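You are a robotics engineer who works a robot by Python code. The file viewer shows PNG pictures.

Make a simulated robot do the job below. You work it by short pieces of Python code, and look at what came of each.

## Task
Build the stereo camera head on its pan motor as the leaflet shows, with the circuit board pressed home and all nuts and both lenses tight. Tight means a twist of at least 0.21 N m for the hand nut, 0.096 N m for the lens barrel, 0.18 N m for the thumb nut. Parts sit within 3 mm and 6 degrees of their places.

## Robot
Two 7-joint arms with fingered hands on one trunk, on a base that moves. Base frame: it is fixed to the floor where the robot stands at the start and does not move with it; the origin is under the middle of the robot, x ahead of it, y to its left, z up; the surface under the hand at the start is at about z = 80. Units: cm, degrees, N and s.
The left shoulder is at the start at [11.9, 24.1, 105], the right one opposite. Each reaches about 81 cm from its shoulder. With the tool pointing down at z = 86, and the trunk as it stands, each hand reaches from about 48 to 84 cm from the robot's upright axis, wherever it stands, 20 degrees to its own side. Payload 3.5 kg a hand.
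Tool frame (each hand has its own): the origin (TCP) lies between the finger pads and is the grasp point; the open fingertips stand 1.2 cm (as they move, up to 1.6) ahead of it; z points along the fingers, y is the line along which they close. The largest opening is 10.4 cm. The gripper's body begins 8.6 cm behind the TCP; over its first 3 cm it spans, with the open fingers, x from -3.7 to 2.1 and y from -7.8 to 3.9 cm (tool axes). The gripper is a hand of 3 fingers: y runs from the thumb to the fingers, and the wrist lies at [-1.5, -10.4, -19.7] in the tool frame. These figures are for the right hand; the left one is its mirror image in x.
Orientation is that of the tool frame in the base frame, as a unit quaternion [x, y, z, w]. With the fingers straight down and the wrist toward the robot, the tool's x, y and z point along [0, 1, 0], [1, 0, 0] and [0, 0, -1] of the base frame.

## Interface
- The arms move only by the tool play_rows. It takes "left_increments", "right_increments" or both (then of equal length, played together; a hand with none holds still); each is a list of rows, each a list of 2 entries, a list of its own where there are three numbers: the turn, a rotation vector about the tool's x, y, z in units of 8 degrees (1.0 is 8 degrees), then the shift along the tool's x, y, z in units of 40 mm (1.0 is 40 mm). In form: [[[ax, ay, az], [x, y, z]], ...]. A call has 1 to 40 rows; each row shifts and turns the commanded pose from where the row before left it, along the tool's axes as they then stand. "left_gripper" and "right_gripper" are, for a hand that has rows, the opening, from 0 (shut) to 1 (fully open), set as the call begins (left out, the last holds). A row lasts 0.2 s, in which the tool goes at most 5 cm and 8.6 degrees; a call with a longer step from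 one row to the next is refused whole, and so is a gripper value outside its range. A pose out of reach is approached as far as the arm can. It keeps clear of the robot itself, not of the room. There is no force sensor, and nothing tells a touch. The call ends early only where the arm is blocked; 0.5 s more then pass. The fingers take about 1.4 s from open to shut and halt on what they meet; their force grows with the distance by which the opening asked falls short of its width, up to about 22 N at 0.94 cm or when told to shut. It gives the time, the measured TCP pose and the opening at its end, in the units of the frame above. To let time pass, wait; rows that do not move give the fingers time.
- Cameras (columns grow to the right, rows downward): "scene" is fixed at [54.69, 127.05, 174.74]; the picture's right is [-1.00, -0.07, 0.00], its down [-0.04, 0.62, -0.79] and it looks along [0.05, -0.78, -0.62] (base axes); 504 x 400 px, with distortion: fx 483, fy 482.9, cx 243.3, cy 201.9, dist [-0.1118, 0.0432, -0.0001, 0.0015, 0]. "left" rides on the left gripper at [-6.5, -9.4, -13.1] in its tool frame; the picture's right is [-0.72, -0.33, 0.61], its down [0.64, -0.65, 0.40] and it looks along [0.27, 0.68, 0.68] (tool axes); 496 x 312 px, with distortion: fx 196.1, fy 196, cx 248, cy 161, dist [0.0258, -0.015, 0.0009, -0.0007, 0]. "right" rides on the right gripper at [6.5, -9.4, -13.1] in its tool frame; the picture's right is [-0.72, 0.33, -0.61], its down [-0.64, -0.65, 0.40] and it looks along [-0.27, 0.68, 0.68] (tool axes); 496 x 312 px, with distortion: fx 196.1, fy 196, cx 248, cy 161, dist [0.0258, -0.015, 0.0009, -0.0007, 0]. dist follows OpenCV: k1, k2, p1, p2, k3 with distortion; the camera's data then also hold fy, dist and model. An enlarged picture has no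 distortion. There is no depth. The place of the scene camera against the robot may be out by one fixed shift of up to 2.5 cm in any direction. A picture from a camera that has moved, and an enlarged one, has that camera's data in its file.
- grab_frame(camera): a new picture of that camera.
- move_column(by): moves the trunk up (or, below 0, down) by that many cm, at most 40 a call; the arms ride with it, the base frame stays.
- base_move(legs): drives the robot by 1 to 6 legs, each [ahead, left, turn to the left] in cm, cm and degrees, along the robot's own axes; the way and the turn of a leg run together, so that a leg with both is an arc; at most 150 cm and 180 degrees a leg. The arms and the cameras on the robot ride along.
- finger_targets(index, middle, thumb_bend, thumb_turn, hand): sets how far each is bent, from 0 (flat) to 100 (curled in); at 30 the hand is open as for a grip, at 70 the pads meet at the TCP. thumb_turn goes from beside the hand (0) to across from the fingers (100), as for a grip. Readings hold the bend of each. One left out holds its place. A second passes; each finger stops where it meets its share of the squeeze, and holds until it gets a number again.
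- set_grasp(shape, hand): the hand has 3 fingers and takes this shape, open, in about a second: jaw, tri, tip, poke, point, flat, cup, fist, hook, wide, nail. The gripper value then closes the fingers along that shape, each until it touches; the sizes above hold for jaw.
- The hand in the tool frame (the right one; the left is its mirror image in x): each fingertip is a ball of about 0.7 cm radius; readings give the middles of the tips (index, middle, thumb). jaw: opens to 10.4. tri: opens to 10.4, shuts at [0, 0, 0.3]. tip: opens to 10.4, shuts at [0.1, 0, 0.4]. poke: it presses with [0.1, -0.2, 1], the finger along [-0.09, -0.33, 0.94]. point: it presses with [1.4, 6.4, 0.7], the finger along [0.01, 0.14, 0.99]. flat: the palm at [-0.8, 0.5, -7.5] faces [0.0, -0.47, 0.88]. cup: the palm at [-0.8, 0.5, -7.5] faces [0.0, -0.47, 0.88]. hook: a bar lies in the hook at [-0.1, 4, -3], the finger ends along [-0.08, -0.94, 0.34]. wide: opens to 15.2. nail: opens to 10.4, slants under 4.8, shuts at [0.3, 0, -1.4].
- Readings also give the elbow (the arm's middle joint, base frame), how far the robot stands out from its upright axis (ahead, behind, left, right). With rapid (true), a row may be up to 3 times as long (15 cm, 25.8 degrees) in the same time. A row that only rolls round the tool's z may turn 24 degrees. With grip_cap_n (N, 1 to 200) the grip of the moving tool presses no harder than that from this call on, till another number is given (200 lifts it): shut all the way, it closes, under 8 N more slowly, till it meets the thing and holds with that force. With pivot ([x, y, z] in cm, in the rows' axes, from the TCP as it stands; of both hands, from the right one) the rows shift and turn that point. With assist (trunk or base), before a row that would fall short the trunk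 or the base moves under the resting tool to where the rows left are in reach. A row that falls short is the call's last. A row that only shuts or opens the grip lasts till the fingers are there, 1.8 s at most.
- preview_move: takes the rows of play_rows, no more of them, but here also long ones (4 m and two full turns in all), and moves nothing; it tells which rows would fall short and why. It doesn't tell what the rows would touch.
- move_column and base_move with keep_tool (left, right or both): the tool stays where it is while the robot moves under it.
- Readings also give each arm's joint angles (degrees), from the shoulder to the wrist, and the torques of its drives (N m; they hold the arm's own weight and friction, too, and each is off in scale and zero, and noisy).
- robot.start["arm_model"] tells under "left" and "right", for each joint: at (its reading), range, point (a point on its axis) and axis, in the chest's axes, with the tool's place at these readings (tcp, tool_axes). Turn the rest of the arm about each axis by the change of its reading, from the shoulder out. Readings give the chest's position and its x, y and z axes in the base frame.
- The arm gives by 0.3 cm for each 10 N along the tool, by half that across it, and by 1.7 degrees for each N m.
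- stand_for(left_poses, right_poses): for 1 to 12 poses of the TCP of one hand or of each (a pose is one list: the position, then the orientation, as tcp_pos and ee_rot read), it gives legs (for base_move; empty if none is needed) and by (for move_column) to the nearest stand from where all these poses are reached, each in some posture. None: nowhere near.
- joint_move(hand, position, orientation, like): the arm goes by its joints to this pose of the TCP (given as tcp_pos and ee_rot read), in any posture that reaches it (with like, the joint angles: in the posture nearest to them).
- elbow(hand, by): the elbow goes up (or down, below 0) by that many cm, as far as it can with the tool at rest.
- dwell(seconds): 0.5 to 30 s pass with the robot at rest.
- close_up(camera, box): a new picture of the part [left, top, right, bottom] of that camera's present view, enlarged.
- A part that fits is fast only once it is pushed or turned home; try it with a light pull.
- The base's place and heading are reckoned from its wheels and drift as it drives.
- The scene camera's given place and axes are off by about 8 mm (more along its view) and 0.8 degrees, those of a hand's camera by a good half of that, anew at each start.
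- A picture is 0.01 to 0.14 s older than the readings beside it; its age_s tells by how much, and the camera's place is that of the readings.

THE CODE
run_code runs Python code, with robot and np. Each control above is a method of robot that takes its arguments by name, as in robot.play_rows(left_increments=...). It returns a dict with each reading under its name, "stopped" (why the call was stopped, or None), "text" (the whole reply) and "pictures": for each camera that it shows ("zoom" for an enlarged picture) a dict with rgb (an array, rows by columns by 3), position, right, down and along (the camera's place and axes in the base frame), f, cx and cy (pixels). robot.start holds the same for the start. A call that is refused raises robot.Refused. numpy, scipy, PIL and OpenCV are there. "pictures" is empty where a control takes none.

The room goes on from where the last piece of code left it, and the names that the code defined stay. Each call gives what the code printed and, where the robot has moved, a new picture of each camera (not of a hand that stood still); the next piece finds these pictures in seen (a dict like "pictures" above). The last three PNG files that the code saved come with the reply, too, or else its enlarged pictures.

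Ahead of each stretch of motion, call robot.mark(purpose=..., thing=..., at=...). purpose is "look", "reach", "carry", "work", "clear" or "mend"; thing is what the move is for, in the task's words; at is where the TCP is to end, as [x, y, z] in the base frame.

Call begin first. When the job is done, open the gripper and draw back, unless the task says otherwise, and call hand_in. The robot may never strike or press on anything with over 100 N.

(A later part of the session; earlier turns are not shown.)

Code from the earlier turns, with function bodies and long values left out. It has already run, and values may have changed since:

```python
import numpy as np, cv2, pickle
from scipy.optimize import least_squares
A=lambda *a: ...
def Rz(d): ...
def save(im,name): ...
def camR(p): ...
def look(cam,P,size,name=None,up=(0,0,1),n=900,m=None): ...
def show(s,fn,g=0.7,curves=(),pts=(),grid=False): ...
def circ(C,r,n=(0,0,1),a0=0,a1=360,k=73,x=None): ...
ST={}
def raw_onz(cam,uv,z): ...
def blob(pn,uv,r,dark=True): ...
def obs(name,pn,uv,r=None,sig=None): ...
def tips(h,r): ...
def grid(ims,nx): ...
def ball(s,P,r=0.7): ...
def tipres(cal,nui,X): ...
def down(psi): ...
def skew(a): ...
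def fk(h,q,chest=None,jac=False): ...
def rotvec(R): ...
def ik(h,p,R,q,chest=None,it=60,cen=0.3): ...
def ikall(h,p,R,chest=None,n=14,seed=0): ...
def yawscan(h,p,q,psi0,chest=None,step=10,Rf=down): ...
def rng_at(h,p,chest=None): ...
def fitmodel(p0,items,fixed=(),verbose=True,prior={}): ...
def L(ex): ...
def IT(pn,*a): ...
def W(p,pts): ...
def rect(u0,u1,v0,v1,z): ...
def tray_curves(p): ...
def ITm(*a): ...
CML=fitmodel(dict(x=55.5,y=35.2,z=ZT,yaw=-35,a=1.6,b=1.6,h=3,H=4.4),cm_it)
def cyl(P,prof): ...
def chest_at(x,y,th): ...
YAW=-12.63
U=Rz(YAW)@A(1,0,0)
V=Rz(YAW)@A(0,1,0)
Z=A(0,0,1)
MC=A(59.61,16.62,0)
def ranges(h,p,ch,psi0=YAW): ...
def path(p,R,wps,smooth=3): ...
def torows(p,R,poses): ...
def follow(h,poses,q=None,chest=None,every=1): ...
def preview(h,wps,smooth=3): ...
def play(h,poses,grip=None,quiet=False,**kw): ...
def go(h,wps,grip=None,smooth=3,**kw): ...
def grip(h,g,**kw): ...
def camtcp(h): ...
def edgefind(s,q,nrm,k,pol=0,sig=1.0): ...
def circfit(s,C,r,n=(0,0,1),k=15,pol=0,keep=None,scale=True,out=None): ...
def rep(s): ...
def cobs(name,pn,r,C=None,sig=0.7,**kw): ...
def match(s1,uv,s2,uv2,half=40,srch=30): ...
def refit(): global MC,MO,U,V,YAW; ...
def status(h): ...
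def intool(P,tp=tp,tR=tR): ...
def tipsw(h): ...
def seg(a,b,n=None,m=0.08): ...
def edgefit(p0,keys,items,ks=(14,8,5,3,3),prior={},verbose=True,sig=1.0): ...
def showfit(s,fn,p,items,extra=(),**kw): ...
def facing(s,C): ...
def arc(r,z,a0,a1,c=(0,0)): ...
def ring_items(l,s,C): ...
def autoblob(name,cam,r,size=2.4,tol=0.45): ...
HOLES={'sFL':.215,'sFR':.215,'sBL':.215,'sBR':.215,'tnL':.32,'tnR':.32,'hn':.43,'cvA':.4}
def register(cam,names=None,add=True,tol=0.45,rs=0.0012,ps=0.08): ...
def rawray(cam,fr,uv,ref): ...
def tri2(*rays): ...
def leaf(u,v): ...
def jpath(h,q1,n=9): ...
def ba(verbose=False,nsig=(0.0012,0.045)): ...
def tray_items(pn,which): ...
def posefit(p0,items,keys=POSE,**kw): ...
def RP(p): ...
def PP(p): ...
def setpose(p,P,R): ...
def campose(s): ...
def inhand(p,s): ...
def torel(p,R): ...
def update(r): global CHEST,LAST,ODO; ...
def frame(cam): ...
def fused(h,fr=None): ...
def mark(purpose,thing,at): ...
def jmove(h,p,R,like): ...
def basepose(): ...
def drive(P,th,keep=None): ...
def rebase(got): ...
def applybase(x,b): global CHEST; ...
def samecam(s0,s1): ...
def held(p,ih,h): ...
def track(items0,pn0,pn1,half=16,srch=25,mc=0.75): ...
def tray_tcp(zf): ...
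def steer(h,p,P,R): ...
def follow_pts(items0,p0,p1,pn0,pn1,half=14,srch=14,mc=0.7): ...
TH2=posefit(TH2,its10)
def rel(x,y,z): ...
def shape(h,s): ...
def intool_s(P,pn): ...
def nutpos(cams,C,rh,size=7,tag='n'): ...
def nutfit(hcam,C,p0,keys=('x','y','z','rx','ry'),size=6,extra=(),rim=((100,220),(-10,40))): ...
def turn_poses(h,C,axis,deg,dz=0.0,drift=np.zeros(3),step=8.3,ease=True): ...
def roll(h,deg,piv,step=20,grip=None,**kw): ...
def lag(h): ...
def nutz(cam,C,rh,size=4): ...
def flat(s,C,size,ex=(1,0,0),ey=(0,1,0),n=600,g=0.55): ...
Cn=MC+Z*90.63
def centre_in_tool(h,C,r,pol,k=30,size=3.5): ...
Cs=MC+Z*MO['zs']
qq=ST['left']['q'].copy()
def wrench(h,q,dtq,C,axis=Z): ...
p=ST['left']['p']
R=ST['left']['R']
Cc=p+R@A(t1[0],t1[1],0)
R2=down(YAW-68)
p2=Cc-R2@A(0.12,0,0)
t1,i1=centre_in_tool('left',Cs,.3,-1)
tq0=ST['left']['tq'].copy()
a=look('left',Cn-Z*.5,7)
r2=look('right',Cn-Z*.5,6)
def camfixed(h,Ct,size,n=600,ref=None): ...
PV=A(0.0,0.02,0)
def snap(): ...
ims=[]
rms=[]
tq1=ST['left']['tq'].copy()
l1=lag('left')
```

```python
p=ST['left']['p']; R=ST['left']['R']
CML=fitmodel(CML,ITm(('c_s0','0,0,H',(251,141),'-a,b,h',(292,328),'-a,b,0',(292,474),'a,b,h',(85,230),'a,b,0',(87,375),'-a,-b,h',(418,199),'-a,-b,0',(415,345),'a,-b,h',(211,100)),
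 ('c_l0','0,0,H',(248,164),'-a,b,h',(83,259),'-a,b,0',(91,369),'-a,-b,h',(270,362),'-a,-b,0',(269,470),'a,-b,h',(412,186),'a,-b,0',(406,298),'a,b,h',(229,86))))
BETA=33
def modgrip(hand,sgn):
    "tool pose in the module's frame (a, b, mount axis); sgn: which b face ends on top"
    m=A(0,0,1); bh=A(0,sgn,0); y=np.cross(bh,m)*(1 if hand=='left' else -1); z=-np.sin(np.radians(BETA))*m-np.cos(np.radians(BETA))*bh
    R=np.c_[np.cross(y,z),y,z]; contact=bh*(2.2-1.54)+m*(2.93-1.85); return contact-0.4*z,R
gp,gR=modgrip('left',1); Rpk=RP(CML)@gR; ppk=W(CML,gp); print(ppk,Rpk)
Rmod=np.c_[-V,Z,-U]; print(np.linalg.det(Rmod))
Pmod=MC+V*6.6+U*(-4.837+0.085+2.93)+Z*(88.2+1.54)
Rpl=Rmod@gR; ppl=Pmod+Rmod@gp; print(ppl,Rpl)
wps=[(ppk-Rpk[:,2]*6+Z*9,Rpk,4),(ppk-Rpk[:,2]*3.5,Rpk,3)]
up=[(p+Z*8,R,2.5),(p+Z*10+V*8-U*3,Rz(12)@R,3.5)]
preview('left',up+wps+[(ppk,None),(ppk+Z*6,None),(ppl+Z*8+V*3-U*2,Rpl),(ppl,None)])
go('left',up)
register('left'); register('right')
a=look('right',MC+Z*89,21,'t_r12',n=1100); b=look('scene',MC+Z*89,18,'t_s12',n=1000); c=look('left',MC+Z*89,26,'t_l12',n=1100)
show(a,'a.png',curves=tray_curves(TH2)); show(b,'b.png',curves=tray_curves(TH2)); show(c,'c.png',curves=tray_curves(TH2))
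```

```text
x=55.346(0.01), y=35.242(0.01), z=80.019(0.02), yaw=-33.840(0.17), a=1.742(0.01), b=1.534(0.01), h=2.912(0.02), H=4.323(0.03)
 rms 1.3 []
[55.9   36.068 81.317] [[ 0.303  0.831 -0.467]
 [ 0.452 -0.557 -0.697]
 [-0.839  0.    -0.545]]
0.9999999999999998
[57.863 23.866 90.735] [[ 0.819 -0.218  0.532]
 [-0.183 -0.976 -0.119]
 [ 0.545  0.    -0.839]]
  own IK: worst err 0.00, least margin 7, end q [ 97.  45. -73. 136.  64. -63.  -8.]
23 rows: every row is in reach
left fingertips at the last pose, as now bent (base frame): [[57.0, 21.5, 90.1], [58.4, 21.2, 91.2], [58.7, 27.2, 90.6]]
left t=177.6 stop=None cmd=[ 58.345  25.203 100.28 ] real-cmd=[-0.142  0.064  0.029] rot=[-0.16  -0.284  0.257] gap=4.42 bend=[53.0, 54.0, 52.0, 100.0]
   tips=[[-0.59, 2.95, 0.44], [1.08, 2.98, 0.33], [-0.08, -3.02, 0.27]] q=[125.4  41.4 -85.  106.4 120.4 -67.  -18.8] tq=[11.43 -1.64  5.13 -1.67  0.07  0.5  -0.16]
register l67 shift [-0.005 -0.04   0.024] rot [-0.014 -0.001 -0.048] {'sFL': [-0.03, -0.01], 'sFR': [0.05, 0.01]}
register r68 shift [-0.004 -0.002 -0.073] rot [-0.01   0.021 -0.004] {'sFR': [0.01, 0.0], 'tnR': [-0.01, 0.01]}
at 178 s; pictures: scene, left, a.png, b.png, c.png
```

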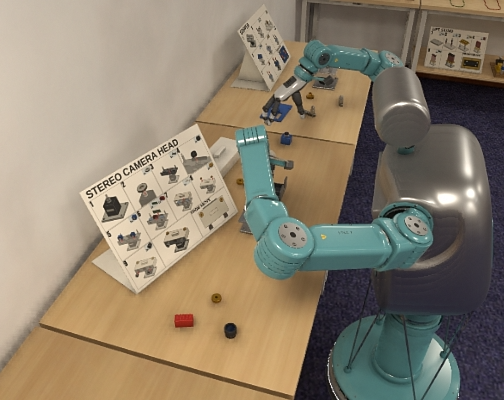

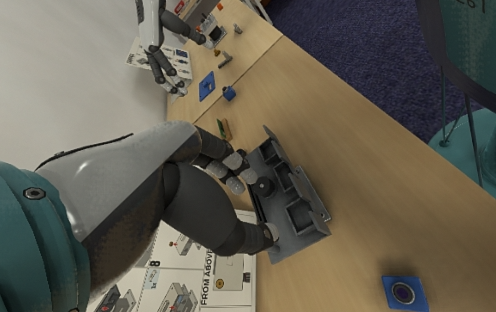

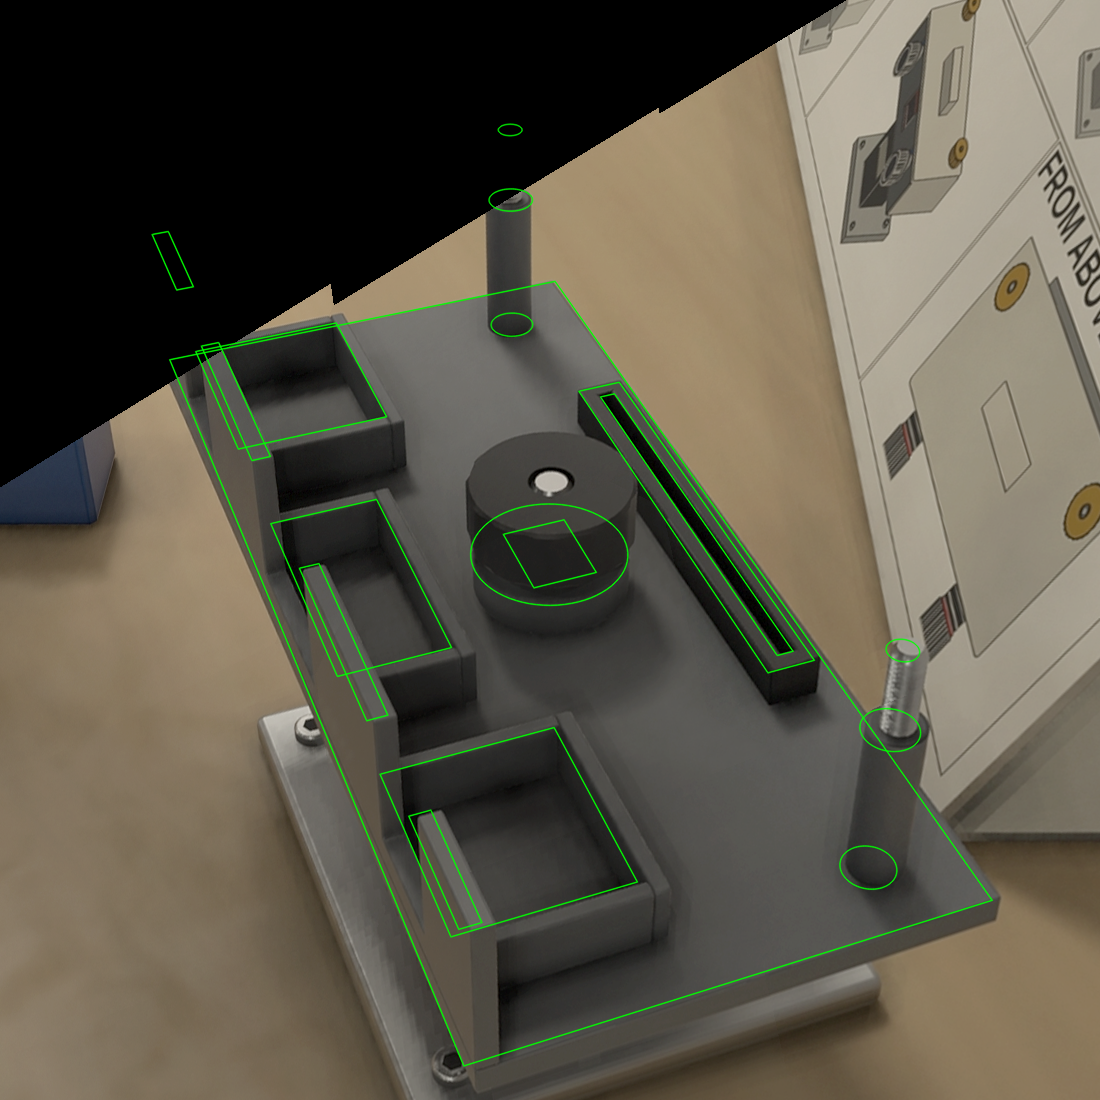

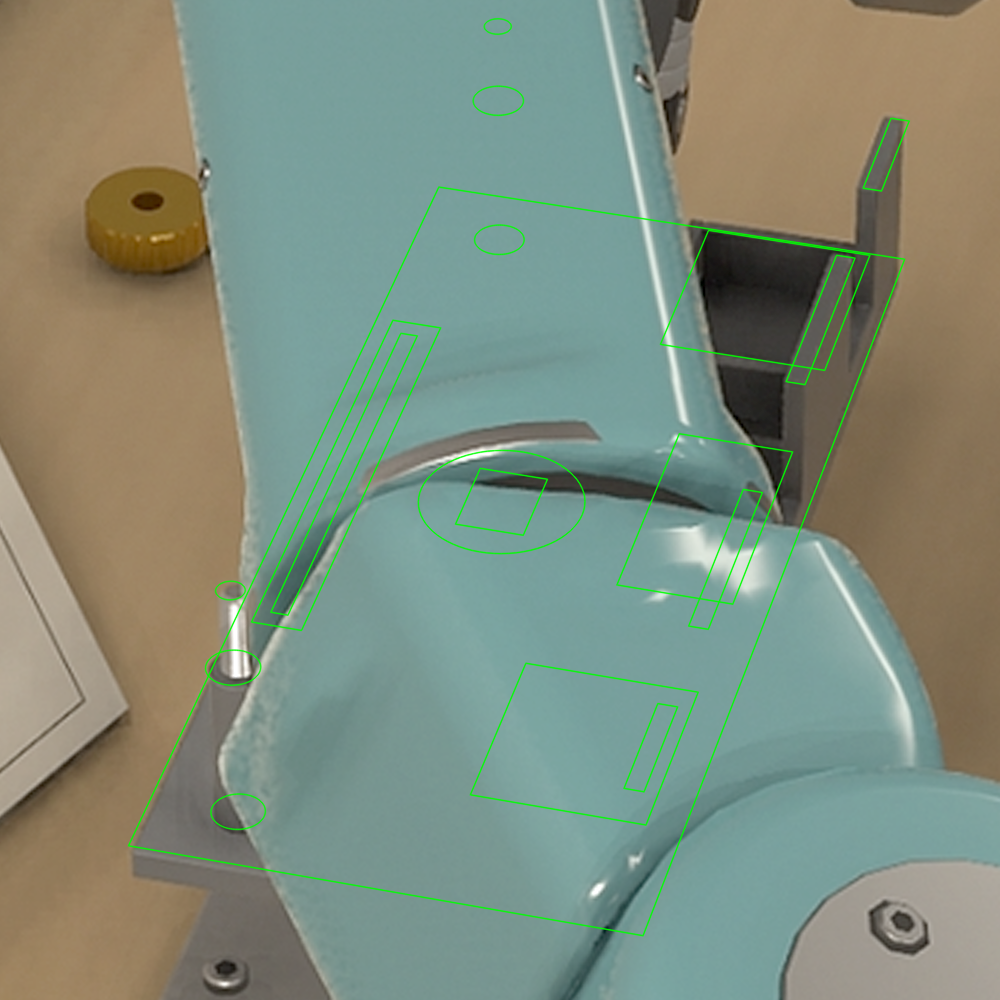

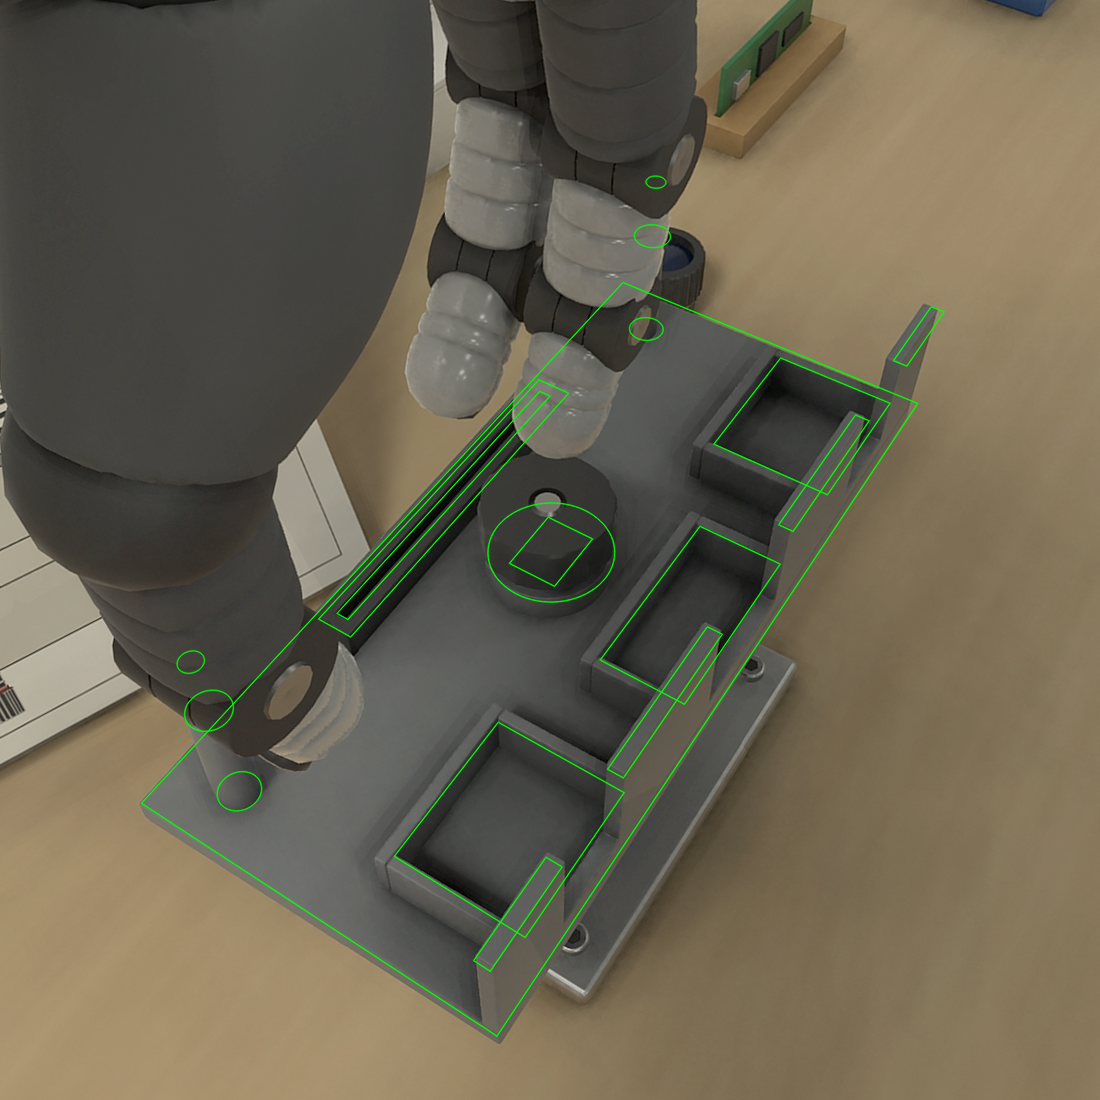

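```python
mark('reach','camera module',ppk)
shape('left','tip')
go('left',wps,grip=0.52)
def boxc(p,a,b,h,h0=0):
    C=[rect(-a,a,-b,b,h0),rect(-a,a,-b,b,h)]+[[[x,y,h0],[x,y,h]] for x in(-a,a) for y in(-b,b)]; return [W(p,c) for c in C]
def mod_curves(p): return boxc(p,1.745,1.535,2.92)+[W(p,circ([0,0,4.32],.72)),W(p,circ([0,0,4.32],.49))]
a=look('left',W(CML,[0,0,2]),10,'c_l3'); b=look('scene',MC+Z*89,18,'t_s13',n=1000); c=look('scene',W(CML,[0,1,2]),14,'c_s3'); T=tipsw('left')
show(a,'a.png',curves=mod_curves(CML)+[ball(a,t) for t in T]); show(b,'b.png',curves=tray_curves(TH2)); show(c,'c.png',curves=mod_curves(CML)+[ball(c,t) for t in T])
```

```text
left t=182.5 stop=None cmd=[57.535 38.506 83.223] real-cmd=[-0.072 -0.023 -0.019] rot=[-0.147 -0.087  0.135] gap=5.42 bend=[49.0, 93.0, 49.0, 100.0]
   tips=[[-0.01, 3.4, 0.35], [0.91, -0.42, -4.71], [-0.02, -3.58, 0.33]] q=[ 87.6  82.8 -95.2 117.7 149.  -30.4 -16.8] tq=[ 6.97  2.12  4.86  1.27  0.11  0.19 -0.1 ]
at 183 s; pictures: scene, left, a.png, b.png, c.png
```

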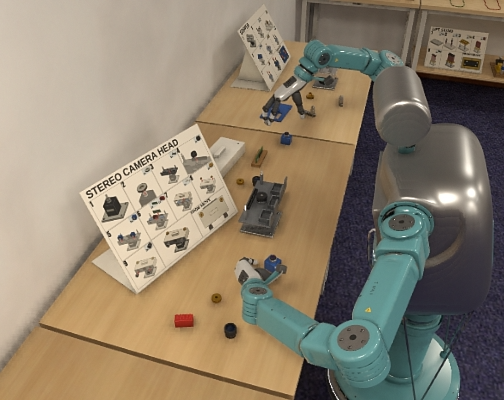

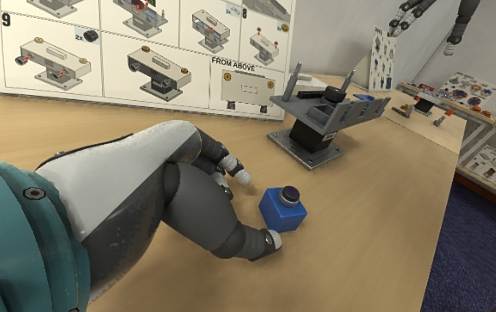

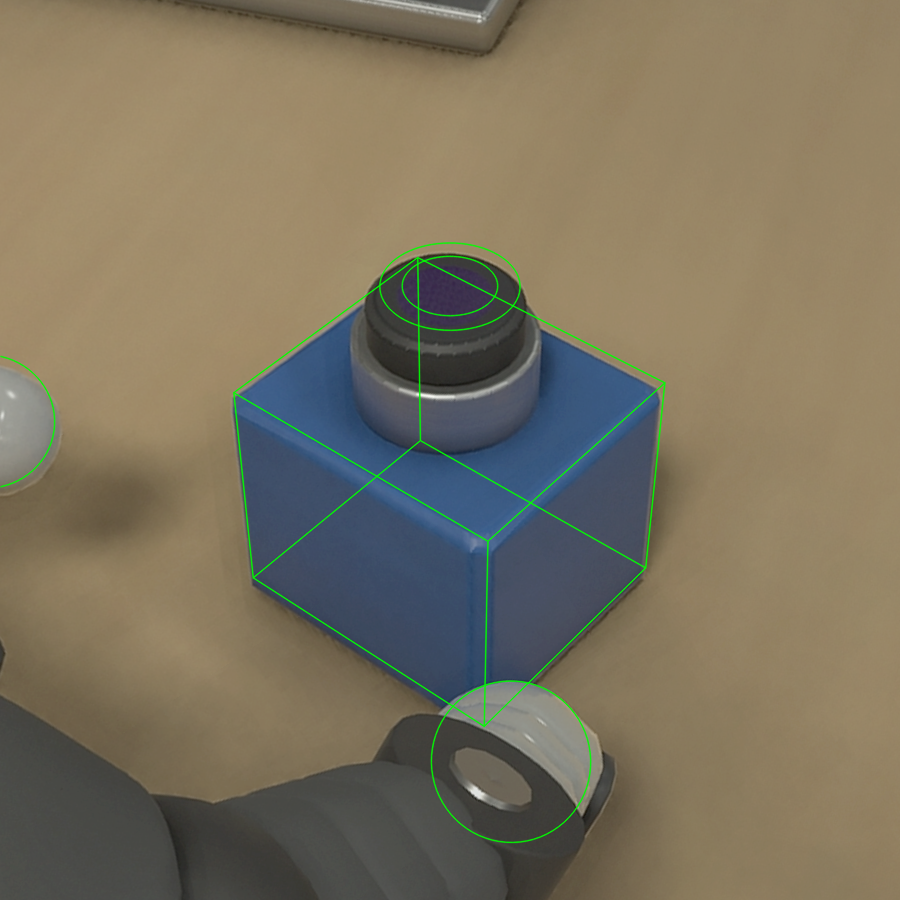

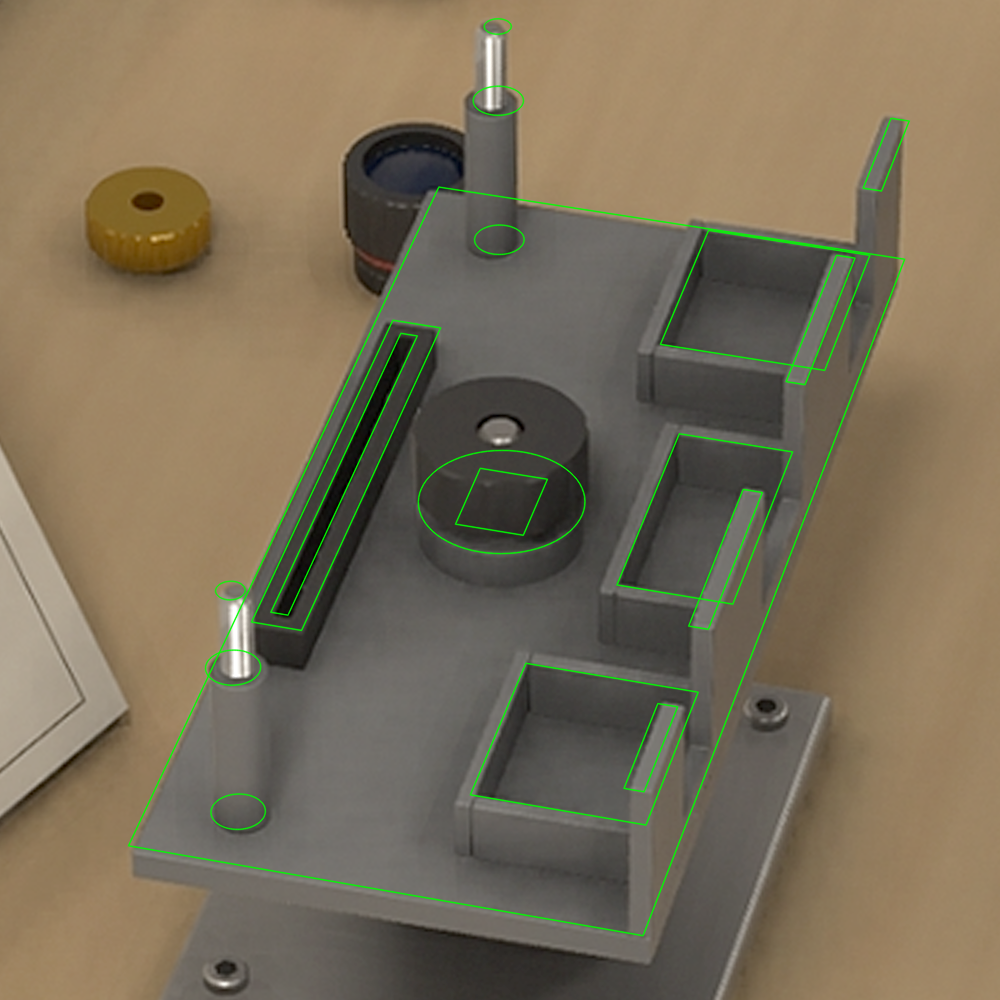

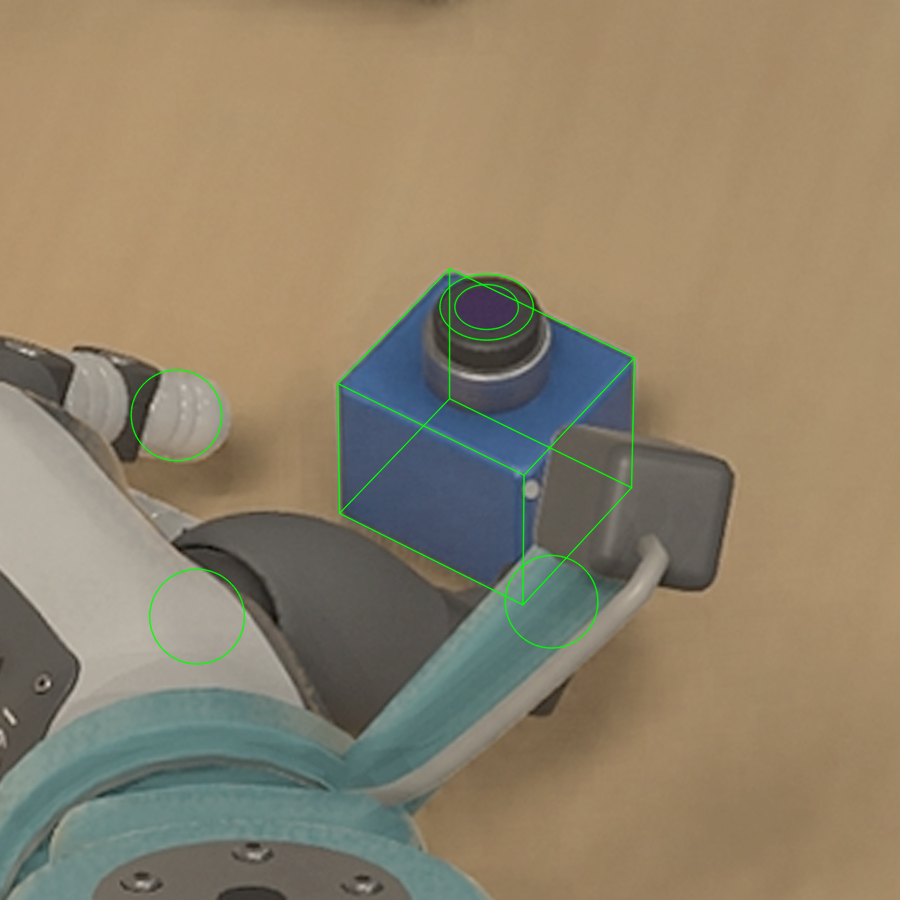

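```python
import inspect
fs=[k for k,v in list(globals().items()) if callable(v) and hasattr(v,'__code__')]
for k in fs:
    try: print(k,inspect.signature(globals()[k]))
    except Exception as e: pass
s=look('left',PP(CML)+A(0,0,2),12,'mL_a')
show(s,'a.png',curves=mod_curves(CML))
s2=look('scene',PP(CML)+A(0,0,2),25,'mL_s')
show(s2,'b.png',curves=mod_curves(CML))
```

```text
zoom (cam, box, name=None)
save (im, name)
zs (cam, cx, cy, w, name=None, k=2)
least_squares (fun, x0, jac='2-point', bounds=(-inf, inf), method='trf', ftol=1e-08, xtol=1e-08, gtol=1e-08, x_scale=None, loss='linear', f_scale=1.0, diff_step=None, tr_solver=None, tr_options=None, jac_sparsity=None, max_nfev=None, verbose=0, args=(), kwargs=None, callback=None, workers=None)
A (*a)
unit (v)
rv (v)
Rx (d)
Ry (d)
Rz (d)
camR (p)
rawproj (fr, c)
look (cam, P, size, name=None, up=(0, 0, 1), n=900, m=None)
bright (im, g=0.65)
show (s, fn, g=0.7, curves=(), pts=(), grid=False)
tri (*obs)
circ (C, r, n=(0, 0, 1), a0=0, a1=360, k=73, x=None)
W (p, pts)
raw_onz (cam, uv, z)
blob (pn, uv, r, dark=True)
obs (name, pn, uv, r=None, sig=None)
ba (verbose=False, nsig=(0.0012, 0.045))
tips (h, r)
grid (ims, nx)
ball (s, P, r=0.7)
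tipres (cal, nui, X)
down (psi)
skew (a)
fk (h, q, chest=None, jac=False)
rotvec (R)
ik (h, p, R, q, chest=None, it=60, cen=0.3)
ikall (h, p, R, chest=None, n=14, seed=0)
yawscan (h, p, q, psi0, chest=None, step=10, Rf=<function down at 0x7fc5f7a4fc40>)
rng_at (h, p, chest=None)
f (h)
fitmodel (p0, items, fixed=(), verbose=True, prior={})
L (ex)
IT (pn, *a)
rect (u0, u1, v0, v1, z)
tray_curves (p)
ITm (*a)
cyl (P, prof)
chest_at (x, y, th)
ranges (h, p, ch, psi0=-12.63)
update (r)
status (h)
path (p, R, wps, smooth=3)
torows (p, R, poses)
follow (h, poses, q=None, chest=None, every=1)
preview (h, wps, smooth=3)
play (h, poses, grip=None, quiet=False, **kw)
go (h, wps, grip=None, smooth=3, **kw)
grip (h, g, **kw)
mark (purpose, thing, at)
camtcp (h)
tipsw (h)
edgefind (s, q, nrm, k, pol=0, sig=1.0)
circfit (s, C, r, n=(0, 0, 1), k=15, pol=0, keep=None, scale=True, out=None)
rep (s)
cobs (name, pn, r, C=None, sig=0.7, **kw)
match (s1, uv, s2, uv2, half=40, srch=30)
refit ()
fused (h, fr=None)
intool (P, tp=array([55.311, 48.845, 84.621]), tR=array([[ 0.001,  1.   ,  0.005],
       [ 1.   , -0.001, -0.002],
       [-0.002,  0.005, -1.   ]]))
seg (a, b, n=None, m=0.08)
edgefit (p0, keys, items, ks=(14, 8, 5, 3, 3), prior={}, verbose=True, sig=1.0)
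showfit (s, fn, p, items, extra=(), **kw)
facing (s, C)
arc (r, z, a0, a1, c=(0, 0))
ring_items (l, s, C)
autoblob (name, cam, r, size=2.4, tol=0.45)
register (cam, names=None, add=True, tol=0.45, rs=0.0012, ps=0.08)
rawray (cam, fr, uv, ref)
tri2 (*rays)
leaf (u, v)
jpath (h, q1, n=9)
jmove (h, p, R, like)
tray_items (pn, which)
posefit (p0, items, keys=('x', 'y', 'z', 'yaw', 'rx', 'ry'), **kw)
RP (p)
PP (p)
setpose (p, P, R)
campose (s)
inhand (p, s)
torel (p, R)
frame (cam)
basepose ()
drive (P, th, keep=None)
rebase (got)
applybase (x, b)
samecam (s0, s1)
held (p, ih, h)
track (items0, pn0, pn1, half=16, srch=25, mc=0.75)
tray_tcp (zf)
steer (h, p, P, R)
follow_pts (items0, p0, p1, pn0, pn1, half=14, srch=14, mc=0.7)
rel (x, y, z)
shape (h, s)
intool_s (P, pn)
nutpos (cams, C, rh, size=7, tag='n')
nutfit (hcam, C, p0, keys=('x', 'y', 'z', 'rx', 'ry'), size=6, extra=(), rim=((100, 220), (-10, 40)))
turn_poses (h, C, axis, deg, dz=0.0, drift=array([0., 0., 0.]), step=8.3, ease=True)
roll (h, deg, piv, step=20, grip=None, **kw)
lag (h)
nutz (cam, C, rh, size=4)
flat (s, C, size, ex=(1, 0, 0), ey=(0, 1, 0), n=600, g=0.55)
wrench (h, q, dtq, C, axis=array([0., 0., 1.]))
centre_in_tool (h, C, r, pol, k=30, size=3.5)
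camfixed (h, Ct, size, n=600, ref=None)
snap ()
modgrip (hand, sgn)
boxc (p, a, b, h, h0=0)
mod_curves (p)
at 183 s; pictures: a.png, b.png
```

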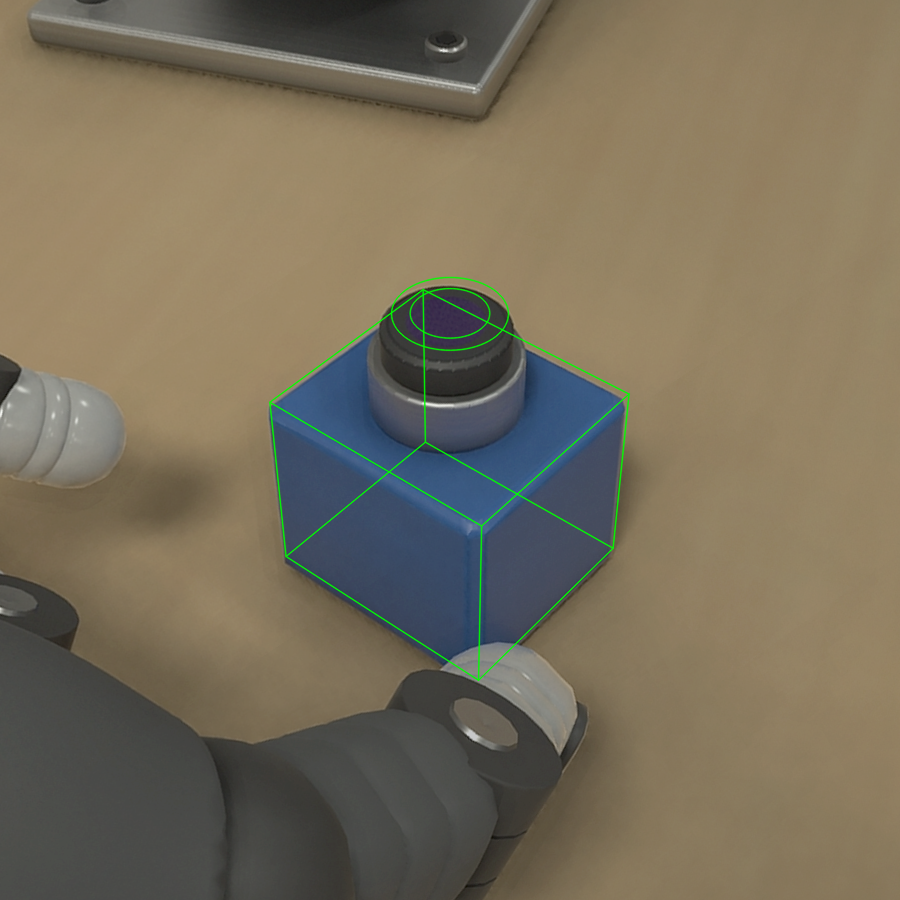

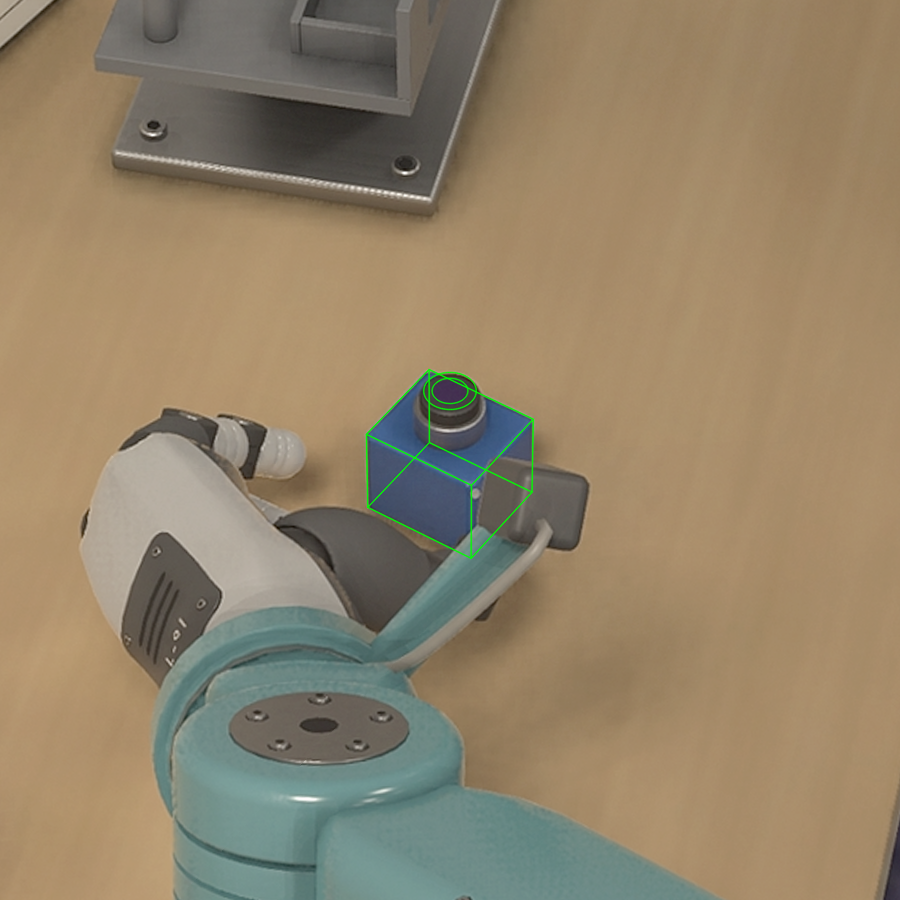

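```python
mark('reach','camera module',ppk)
go('left',[(ppk,Rpk,1.2,5)])
grip('left',0.0,grip_cap_n=16)
status('left'); print(tipsw('left'))
s=look('left',PP(CML)+A(0,0,2),9,'mL_b'); show(s,'a.png',curves=mod_curves(CML))
s2=look('scene',PP(CML)+A(0,0,2),14,'mL_s2'); show(s2,'b.png',curves=mod_curves(CML))
```

```text
left t=184.0 stop=None cmd=[55.9   36.068 81.317] real-cmd=[-0.029  0.03   0.047] rot=[-0.112 -0.069  0.153] gap=5.42 bend=[49.0, 93.0, 49.0, 100.0]
   tips=[[-0.01, 3.4, 0.35], [0.91, -0.42, -4.71], [-0.02, -3.58, 0.33]] q=[  93.2   80.5 -105.   121.6  149.1  -22.9  -18.3] tq=[ 7.42  1.76  4.7   2.02  0.01  0.11 -0.1 ]
left t=185.8 stop=None cmd=[55.9   36.068 81.317] real-cmd=[-0.036  0.033  0.052] rot=[-0.07  -0.045  0.231] gap=3.04 bend=[59.0, 96.0, 57.0, 100.0]
   tips=[[0.0, 2.1, 0.35], [0.86, -0.44, -5.22], [-0.01, -2.42, 0.33]] q=[  93.2   80.5 -105.   121.6  149.1  -22.9  -18.2] tq=[ 7.38  1.3   4.74  1.78  0.12  0.02 -0.11]
left t=185.8 stop=None cmd=[55.9   36.068 81.317] real-cmd=[-0.036  0.033  0.052] rot=[-0.07  -0.045  0.231] gap=3.04 bend=[59.0, 96.0, 57.0, 100.0]
   tips=[[0.0, 2.1, 0.35], [0.86, -0.44, -5.22], [-0.01, -2.42, 0.33]] q=[  93.2   80.5 -105.   121.6  149.1  -22.9  -18.2] tq=[ 7.38  1.3   4.74  1.78  0.12  0.02 -0.11]
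[[57.45  34.694 81.182]
 [58.178 40.384 83.488]
 [53.693 37.205 81.195]]
at 186 s; pictures: scene, left, a.png, b.png
```

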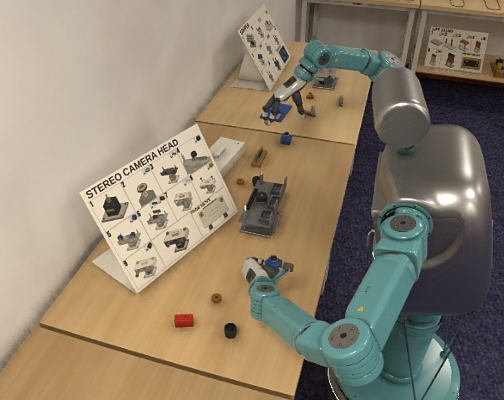

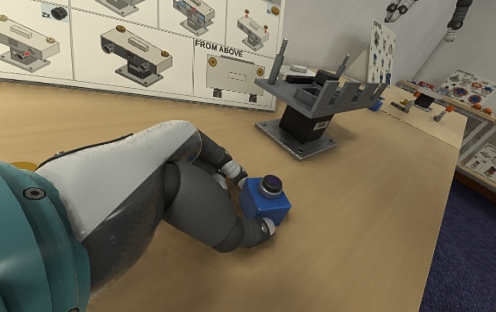

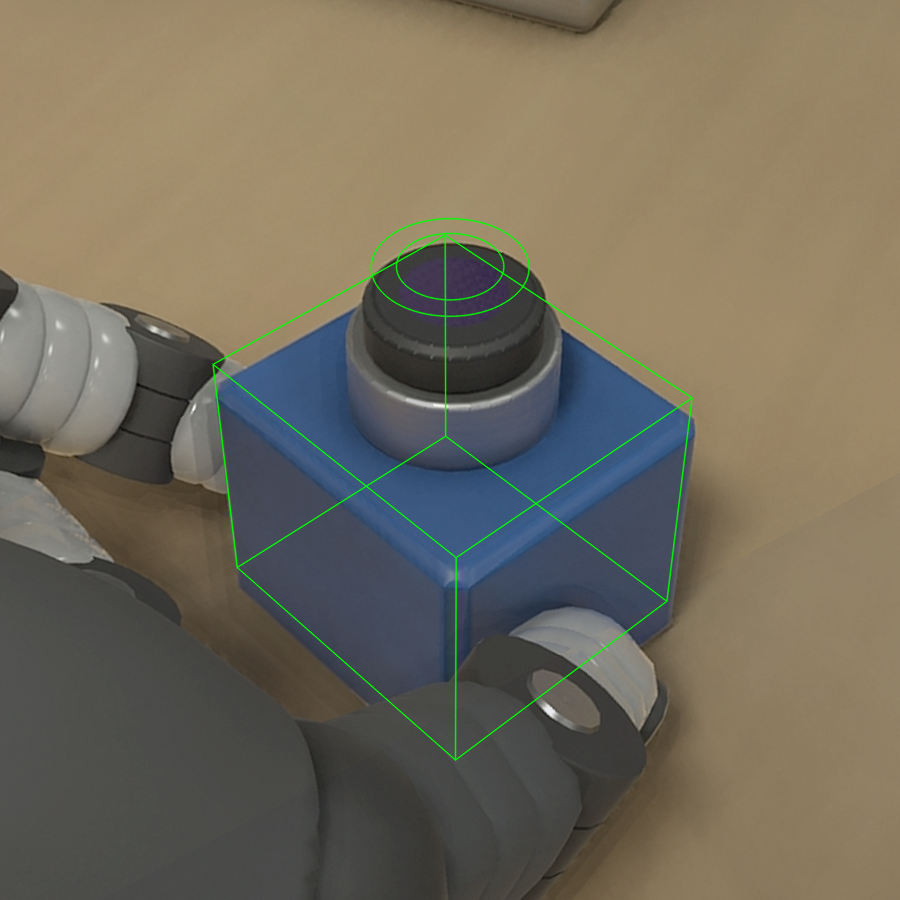

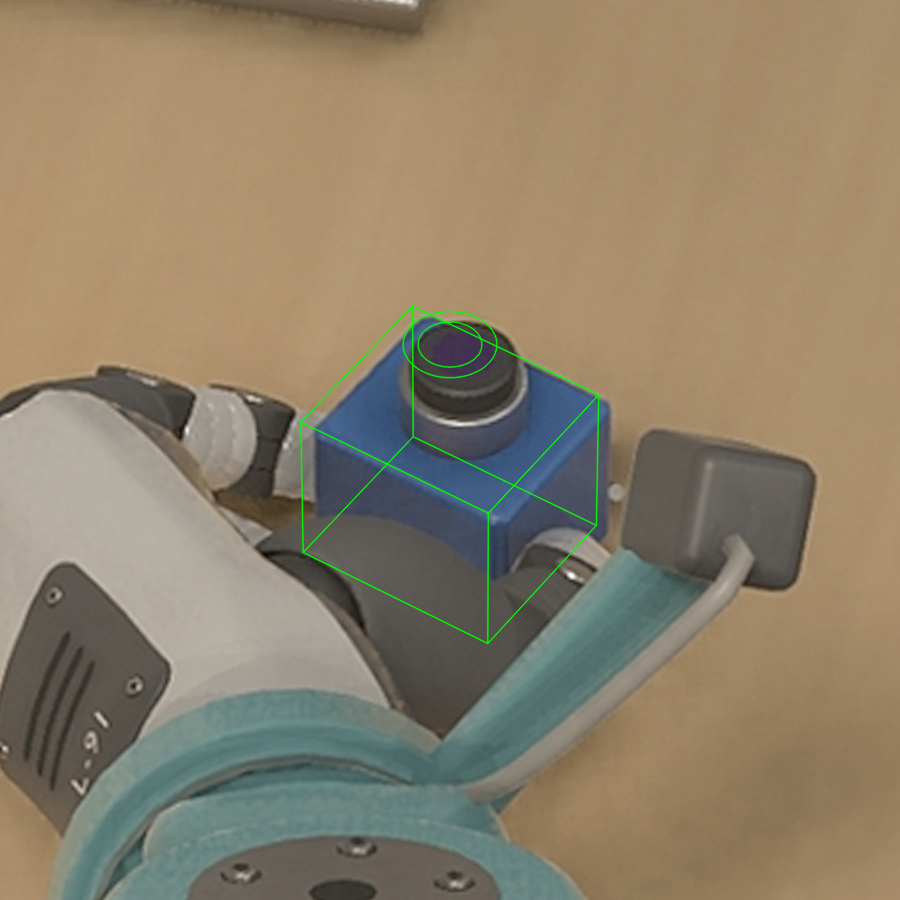

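```python
print(HOLES.keys())
try: print(register('left',[k for k in HOLES if k not in('hn',)]))
except Exception as e: print(e)
s=look('left',PP(CML)+A(0,0,2),7,'mL_b'); 
p=dict(CML,x=CML['x']-0.17*0.831,y=CML['y']+0.17*0.557)
show(s,'a.png',curves=mod_curves(p),grid=True)
s2=look('scene',PP(CML)+A(0,0,2),9,'mL_s2'); show(s2,'b.png',curves=mod_curves(p),grid=True)
print(edgefit.__doc__, ITm.__doc__, IT.__doc__, posefit.__doc__, fitmodel.__doc__, seg.__doc__)
print(tray_items('t_s13',None) if False else '')
print(type(s), [k for k in dir(s) if not k.startswith('__')] if not isinstance(s,dict) else s.keys())
```

```text
dict_keys(['sFL', 'sFR', 'sBL', 'sBR', 'tnL', 'tnR', 'hn', 'cvA'])
register l70 shift [-0.009 -0.068  0.034] rot [-0.029  0.003  0.002] {'sFR': [-0.01, -0.0], 'sBL': [0.01, 0.0]}
l70
items: (pic, f(p)->Nx3, pol, mask(uv)->bool or None); pol=+1: brighter on the right hand of the curve's way in the picture None None None None None

<class 'Pic'> ['Q', 'R0', 'c', 'cam', 'epoch', 'f', 'grp', 'name', 'onplane', 'onz', 'p0', 'pose', 'proj', 'ray', 'rgb', 'tR', 'tool', 'tp']
at 186 s; pictures: a.png, b.png
```

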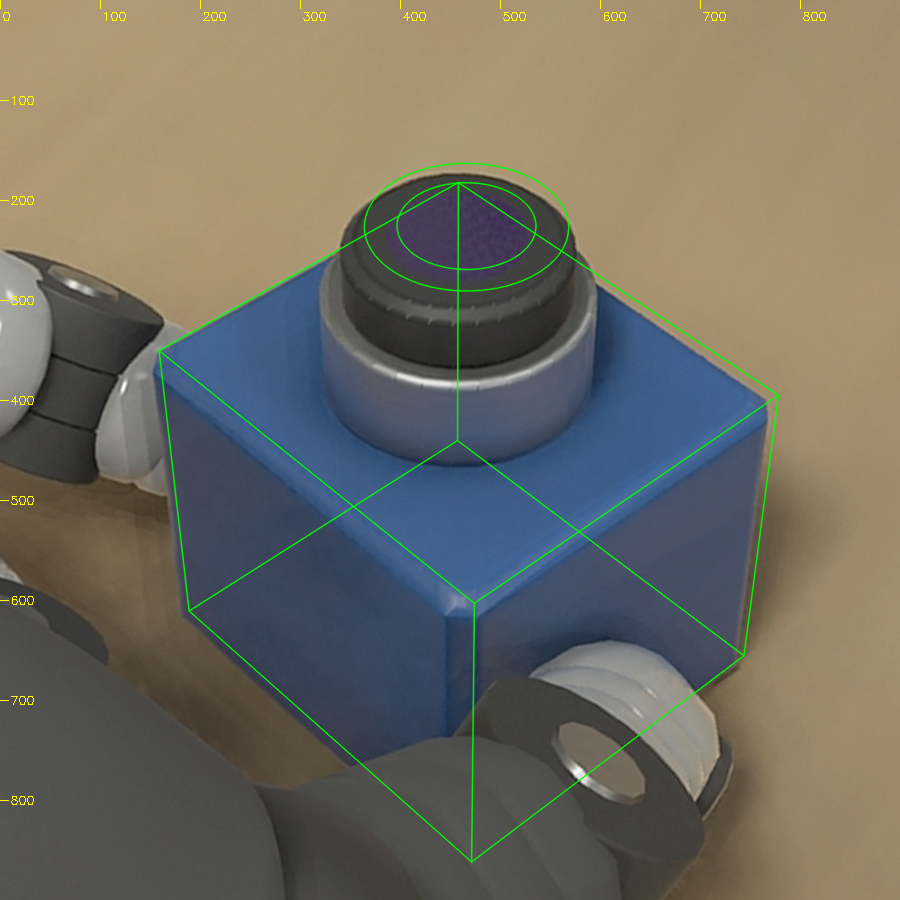

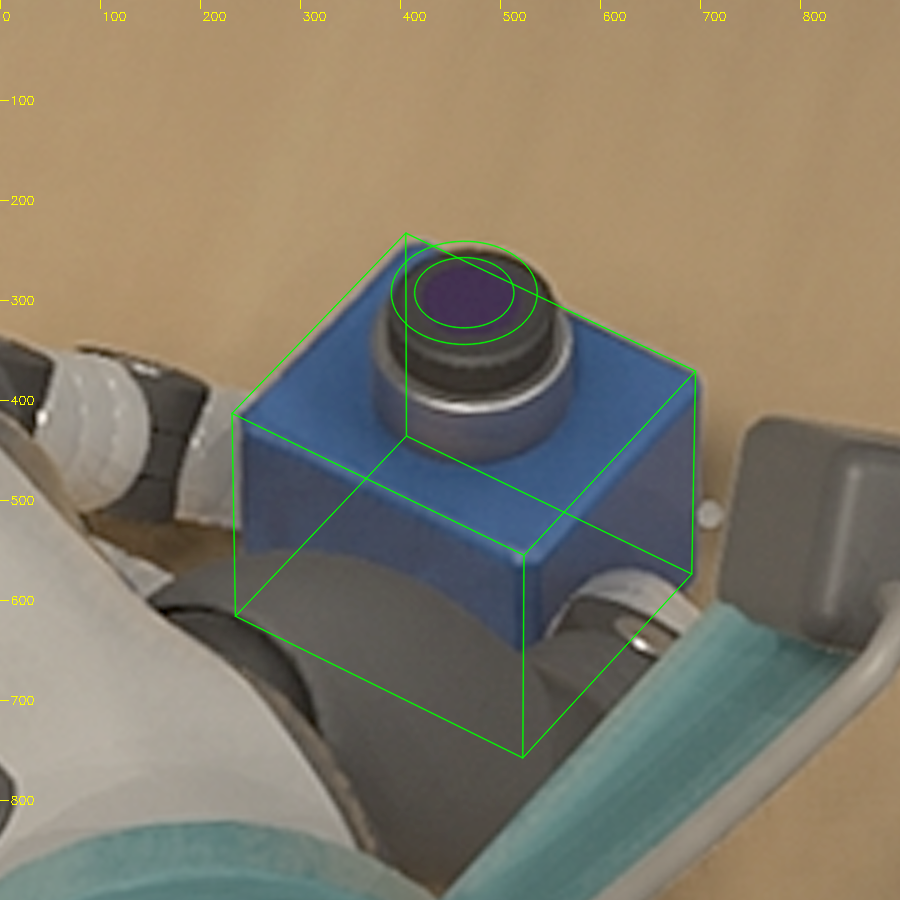

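```python
PICS=globals().get('PICS',None)
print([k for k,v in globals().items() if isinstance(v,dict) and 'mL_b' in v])
def d2poly(uv,Q):
    Q=np.atleast_2d(Q)
    if len(Q)==1: return uv-Q[0]
    a=Q[:-1]; d=Q[1:]-a; t=np.clip(((uv-a)*d).sum(1)/np.maximum((d*d).sum(1),1e-9),0,1); e=uv-(a+t[:,None]*d); i=np.argmin((e*e).sum(1))
    n=A(-d[i,1],d[i,0]); n/=max(np.linalg.norm(n),1e-9); return A(np.sign(e[i]@n)*np.linalg.norm(e[i]))
def pfit(p0,keys,items,prior={},verbose=True):
    "items: (pic, local points Nx3 or f(p)->local pts, [uv,...], sigma px)"
    def mk(x): return dict(p0,**dict(zip(keys,x)))
    def res(x):
        p=mk(x); r=[]
        for s,loc,uvs,sg in items:
            Q=s.proj(W(p,np.atleast_2d(loc(p) if callable(loc) else loc)))
            for uv in uvs: r+=list(np.atleast_1d(d2poly(A(*uv),Q))/sg)
        for k,sg in prior.items(): r.append((p[k]-p0.get(k,0))/sg)
        return np.array(r)
    o=least_squares(res,[p0.get(k,0.0) for k in keys],loss='soft_l1',f_scale=1.5,diff_step=None)
    p=mk(o.x)
    if verbose:
        try: sd=np.sqrt(np.diag(np.linalg.inv(o.jac.T@o.jac)))
        except: sd=np.zeros(len(keys))
        print({k:(round(float(p[k]),3),round(float(e),3)) for k,e in zip(keys,sd)},'res',np.round(o.fun,1).tolist())
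    return p
def mc(sa,sb,top,i=0.04): return lambda p:[[sa*(p['a']-i),sb*(p['b']-i),p['h']-i if top else i]]
it=[(s,mc(-1,1,1),[(458,604)],3),(s,mc(1,1,1),[(160,362)],3),(s,mc(-1,-1,1),[(765,408)],3),(s,mc(1,1,0),[(188,616)],4),(s,mc(-1,-1,0),[(739,668)],5),
    (s2,mc(-1,1,1),[(527,558)],3),(s2,mc(1,1,1),[(245,421)],3),(s2,mc(-1,-1,1),[(698,379)],3),(s2,mc(1,-1,1),[(411,245)],3),
    (s,lambda p:circ([0,0,p['H']],p['rs']),[(458,189),(458,283),(385,236),(531,236)],3),(s2,lambda p:circ([0,0,p['H']],p['rs']),[(468,265),(468,332),(421,298),(516,298)],3),
    (s,lambda p:circ([0,0,p['h']],p['rc']),[(458,466),(390,450),(530,448)],3),(s2,lambda p:circ([0,0,p['h']],p['rc']),[(470,462),(420,450)],3)]
p=pfit(dict(p,rs=0.5,rc=0.97,rx=0,ry=0),['x','y','z','yaw','rx','ry','a','b','h','H','rs','rc'],it,prior=dict(z=0.03,rx=0.5,ry=0.5))
show(s,'a.png',curves=boxc(p,p['a'],p['b'],p['h'])+[W(p,circ([0,0,p['H']],p['rs'])),W(p,circ([0,0,p['h']],p['rc']))])
print(inhand(p,s)); CML1=p
tp,tR=fused('left'); print(tR.T@(PP(p)-tp), modgrip('left',1))
```

```text
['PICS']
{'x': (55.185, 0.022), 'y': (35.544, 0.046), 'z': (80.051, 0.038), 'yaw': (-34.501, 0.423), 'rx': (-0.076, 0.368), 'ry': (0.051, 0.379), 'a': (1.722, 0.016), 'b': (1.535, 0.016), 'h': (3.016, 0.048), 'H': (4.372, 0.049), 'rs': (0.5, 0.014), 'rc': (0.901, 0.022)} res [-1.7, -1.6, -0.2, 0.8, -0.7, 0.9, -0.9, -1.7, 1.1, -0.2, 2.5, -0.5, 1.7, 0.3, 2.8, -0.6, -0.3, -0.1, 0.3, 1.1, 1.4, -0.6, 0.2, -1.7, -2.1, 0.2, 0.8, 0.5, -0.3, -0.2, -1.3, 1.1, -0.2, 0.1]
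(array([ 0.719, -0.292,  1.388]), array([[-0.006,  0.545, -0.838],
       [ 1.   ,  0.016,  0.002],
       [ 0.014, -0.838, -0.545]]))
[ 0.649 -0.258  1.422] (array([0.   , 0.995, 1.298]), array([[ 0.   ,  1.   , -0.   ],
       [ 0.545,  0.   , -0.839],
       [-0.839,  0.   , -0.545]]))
at 186 s; pictures: a.png
```

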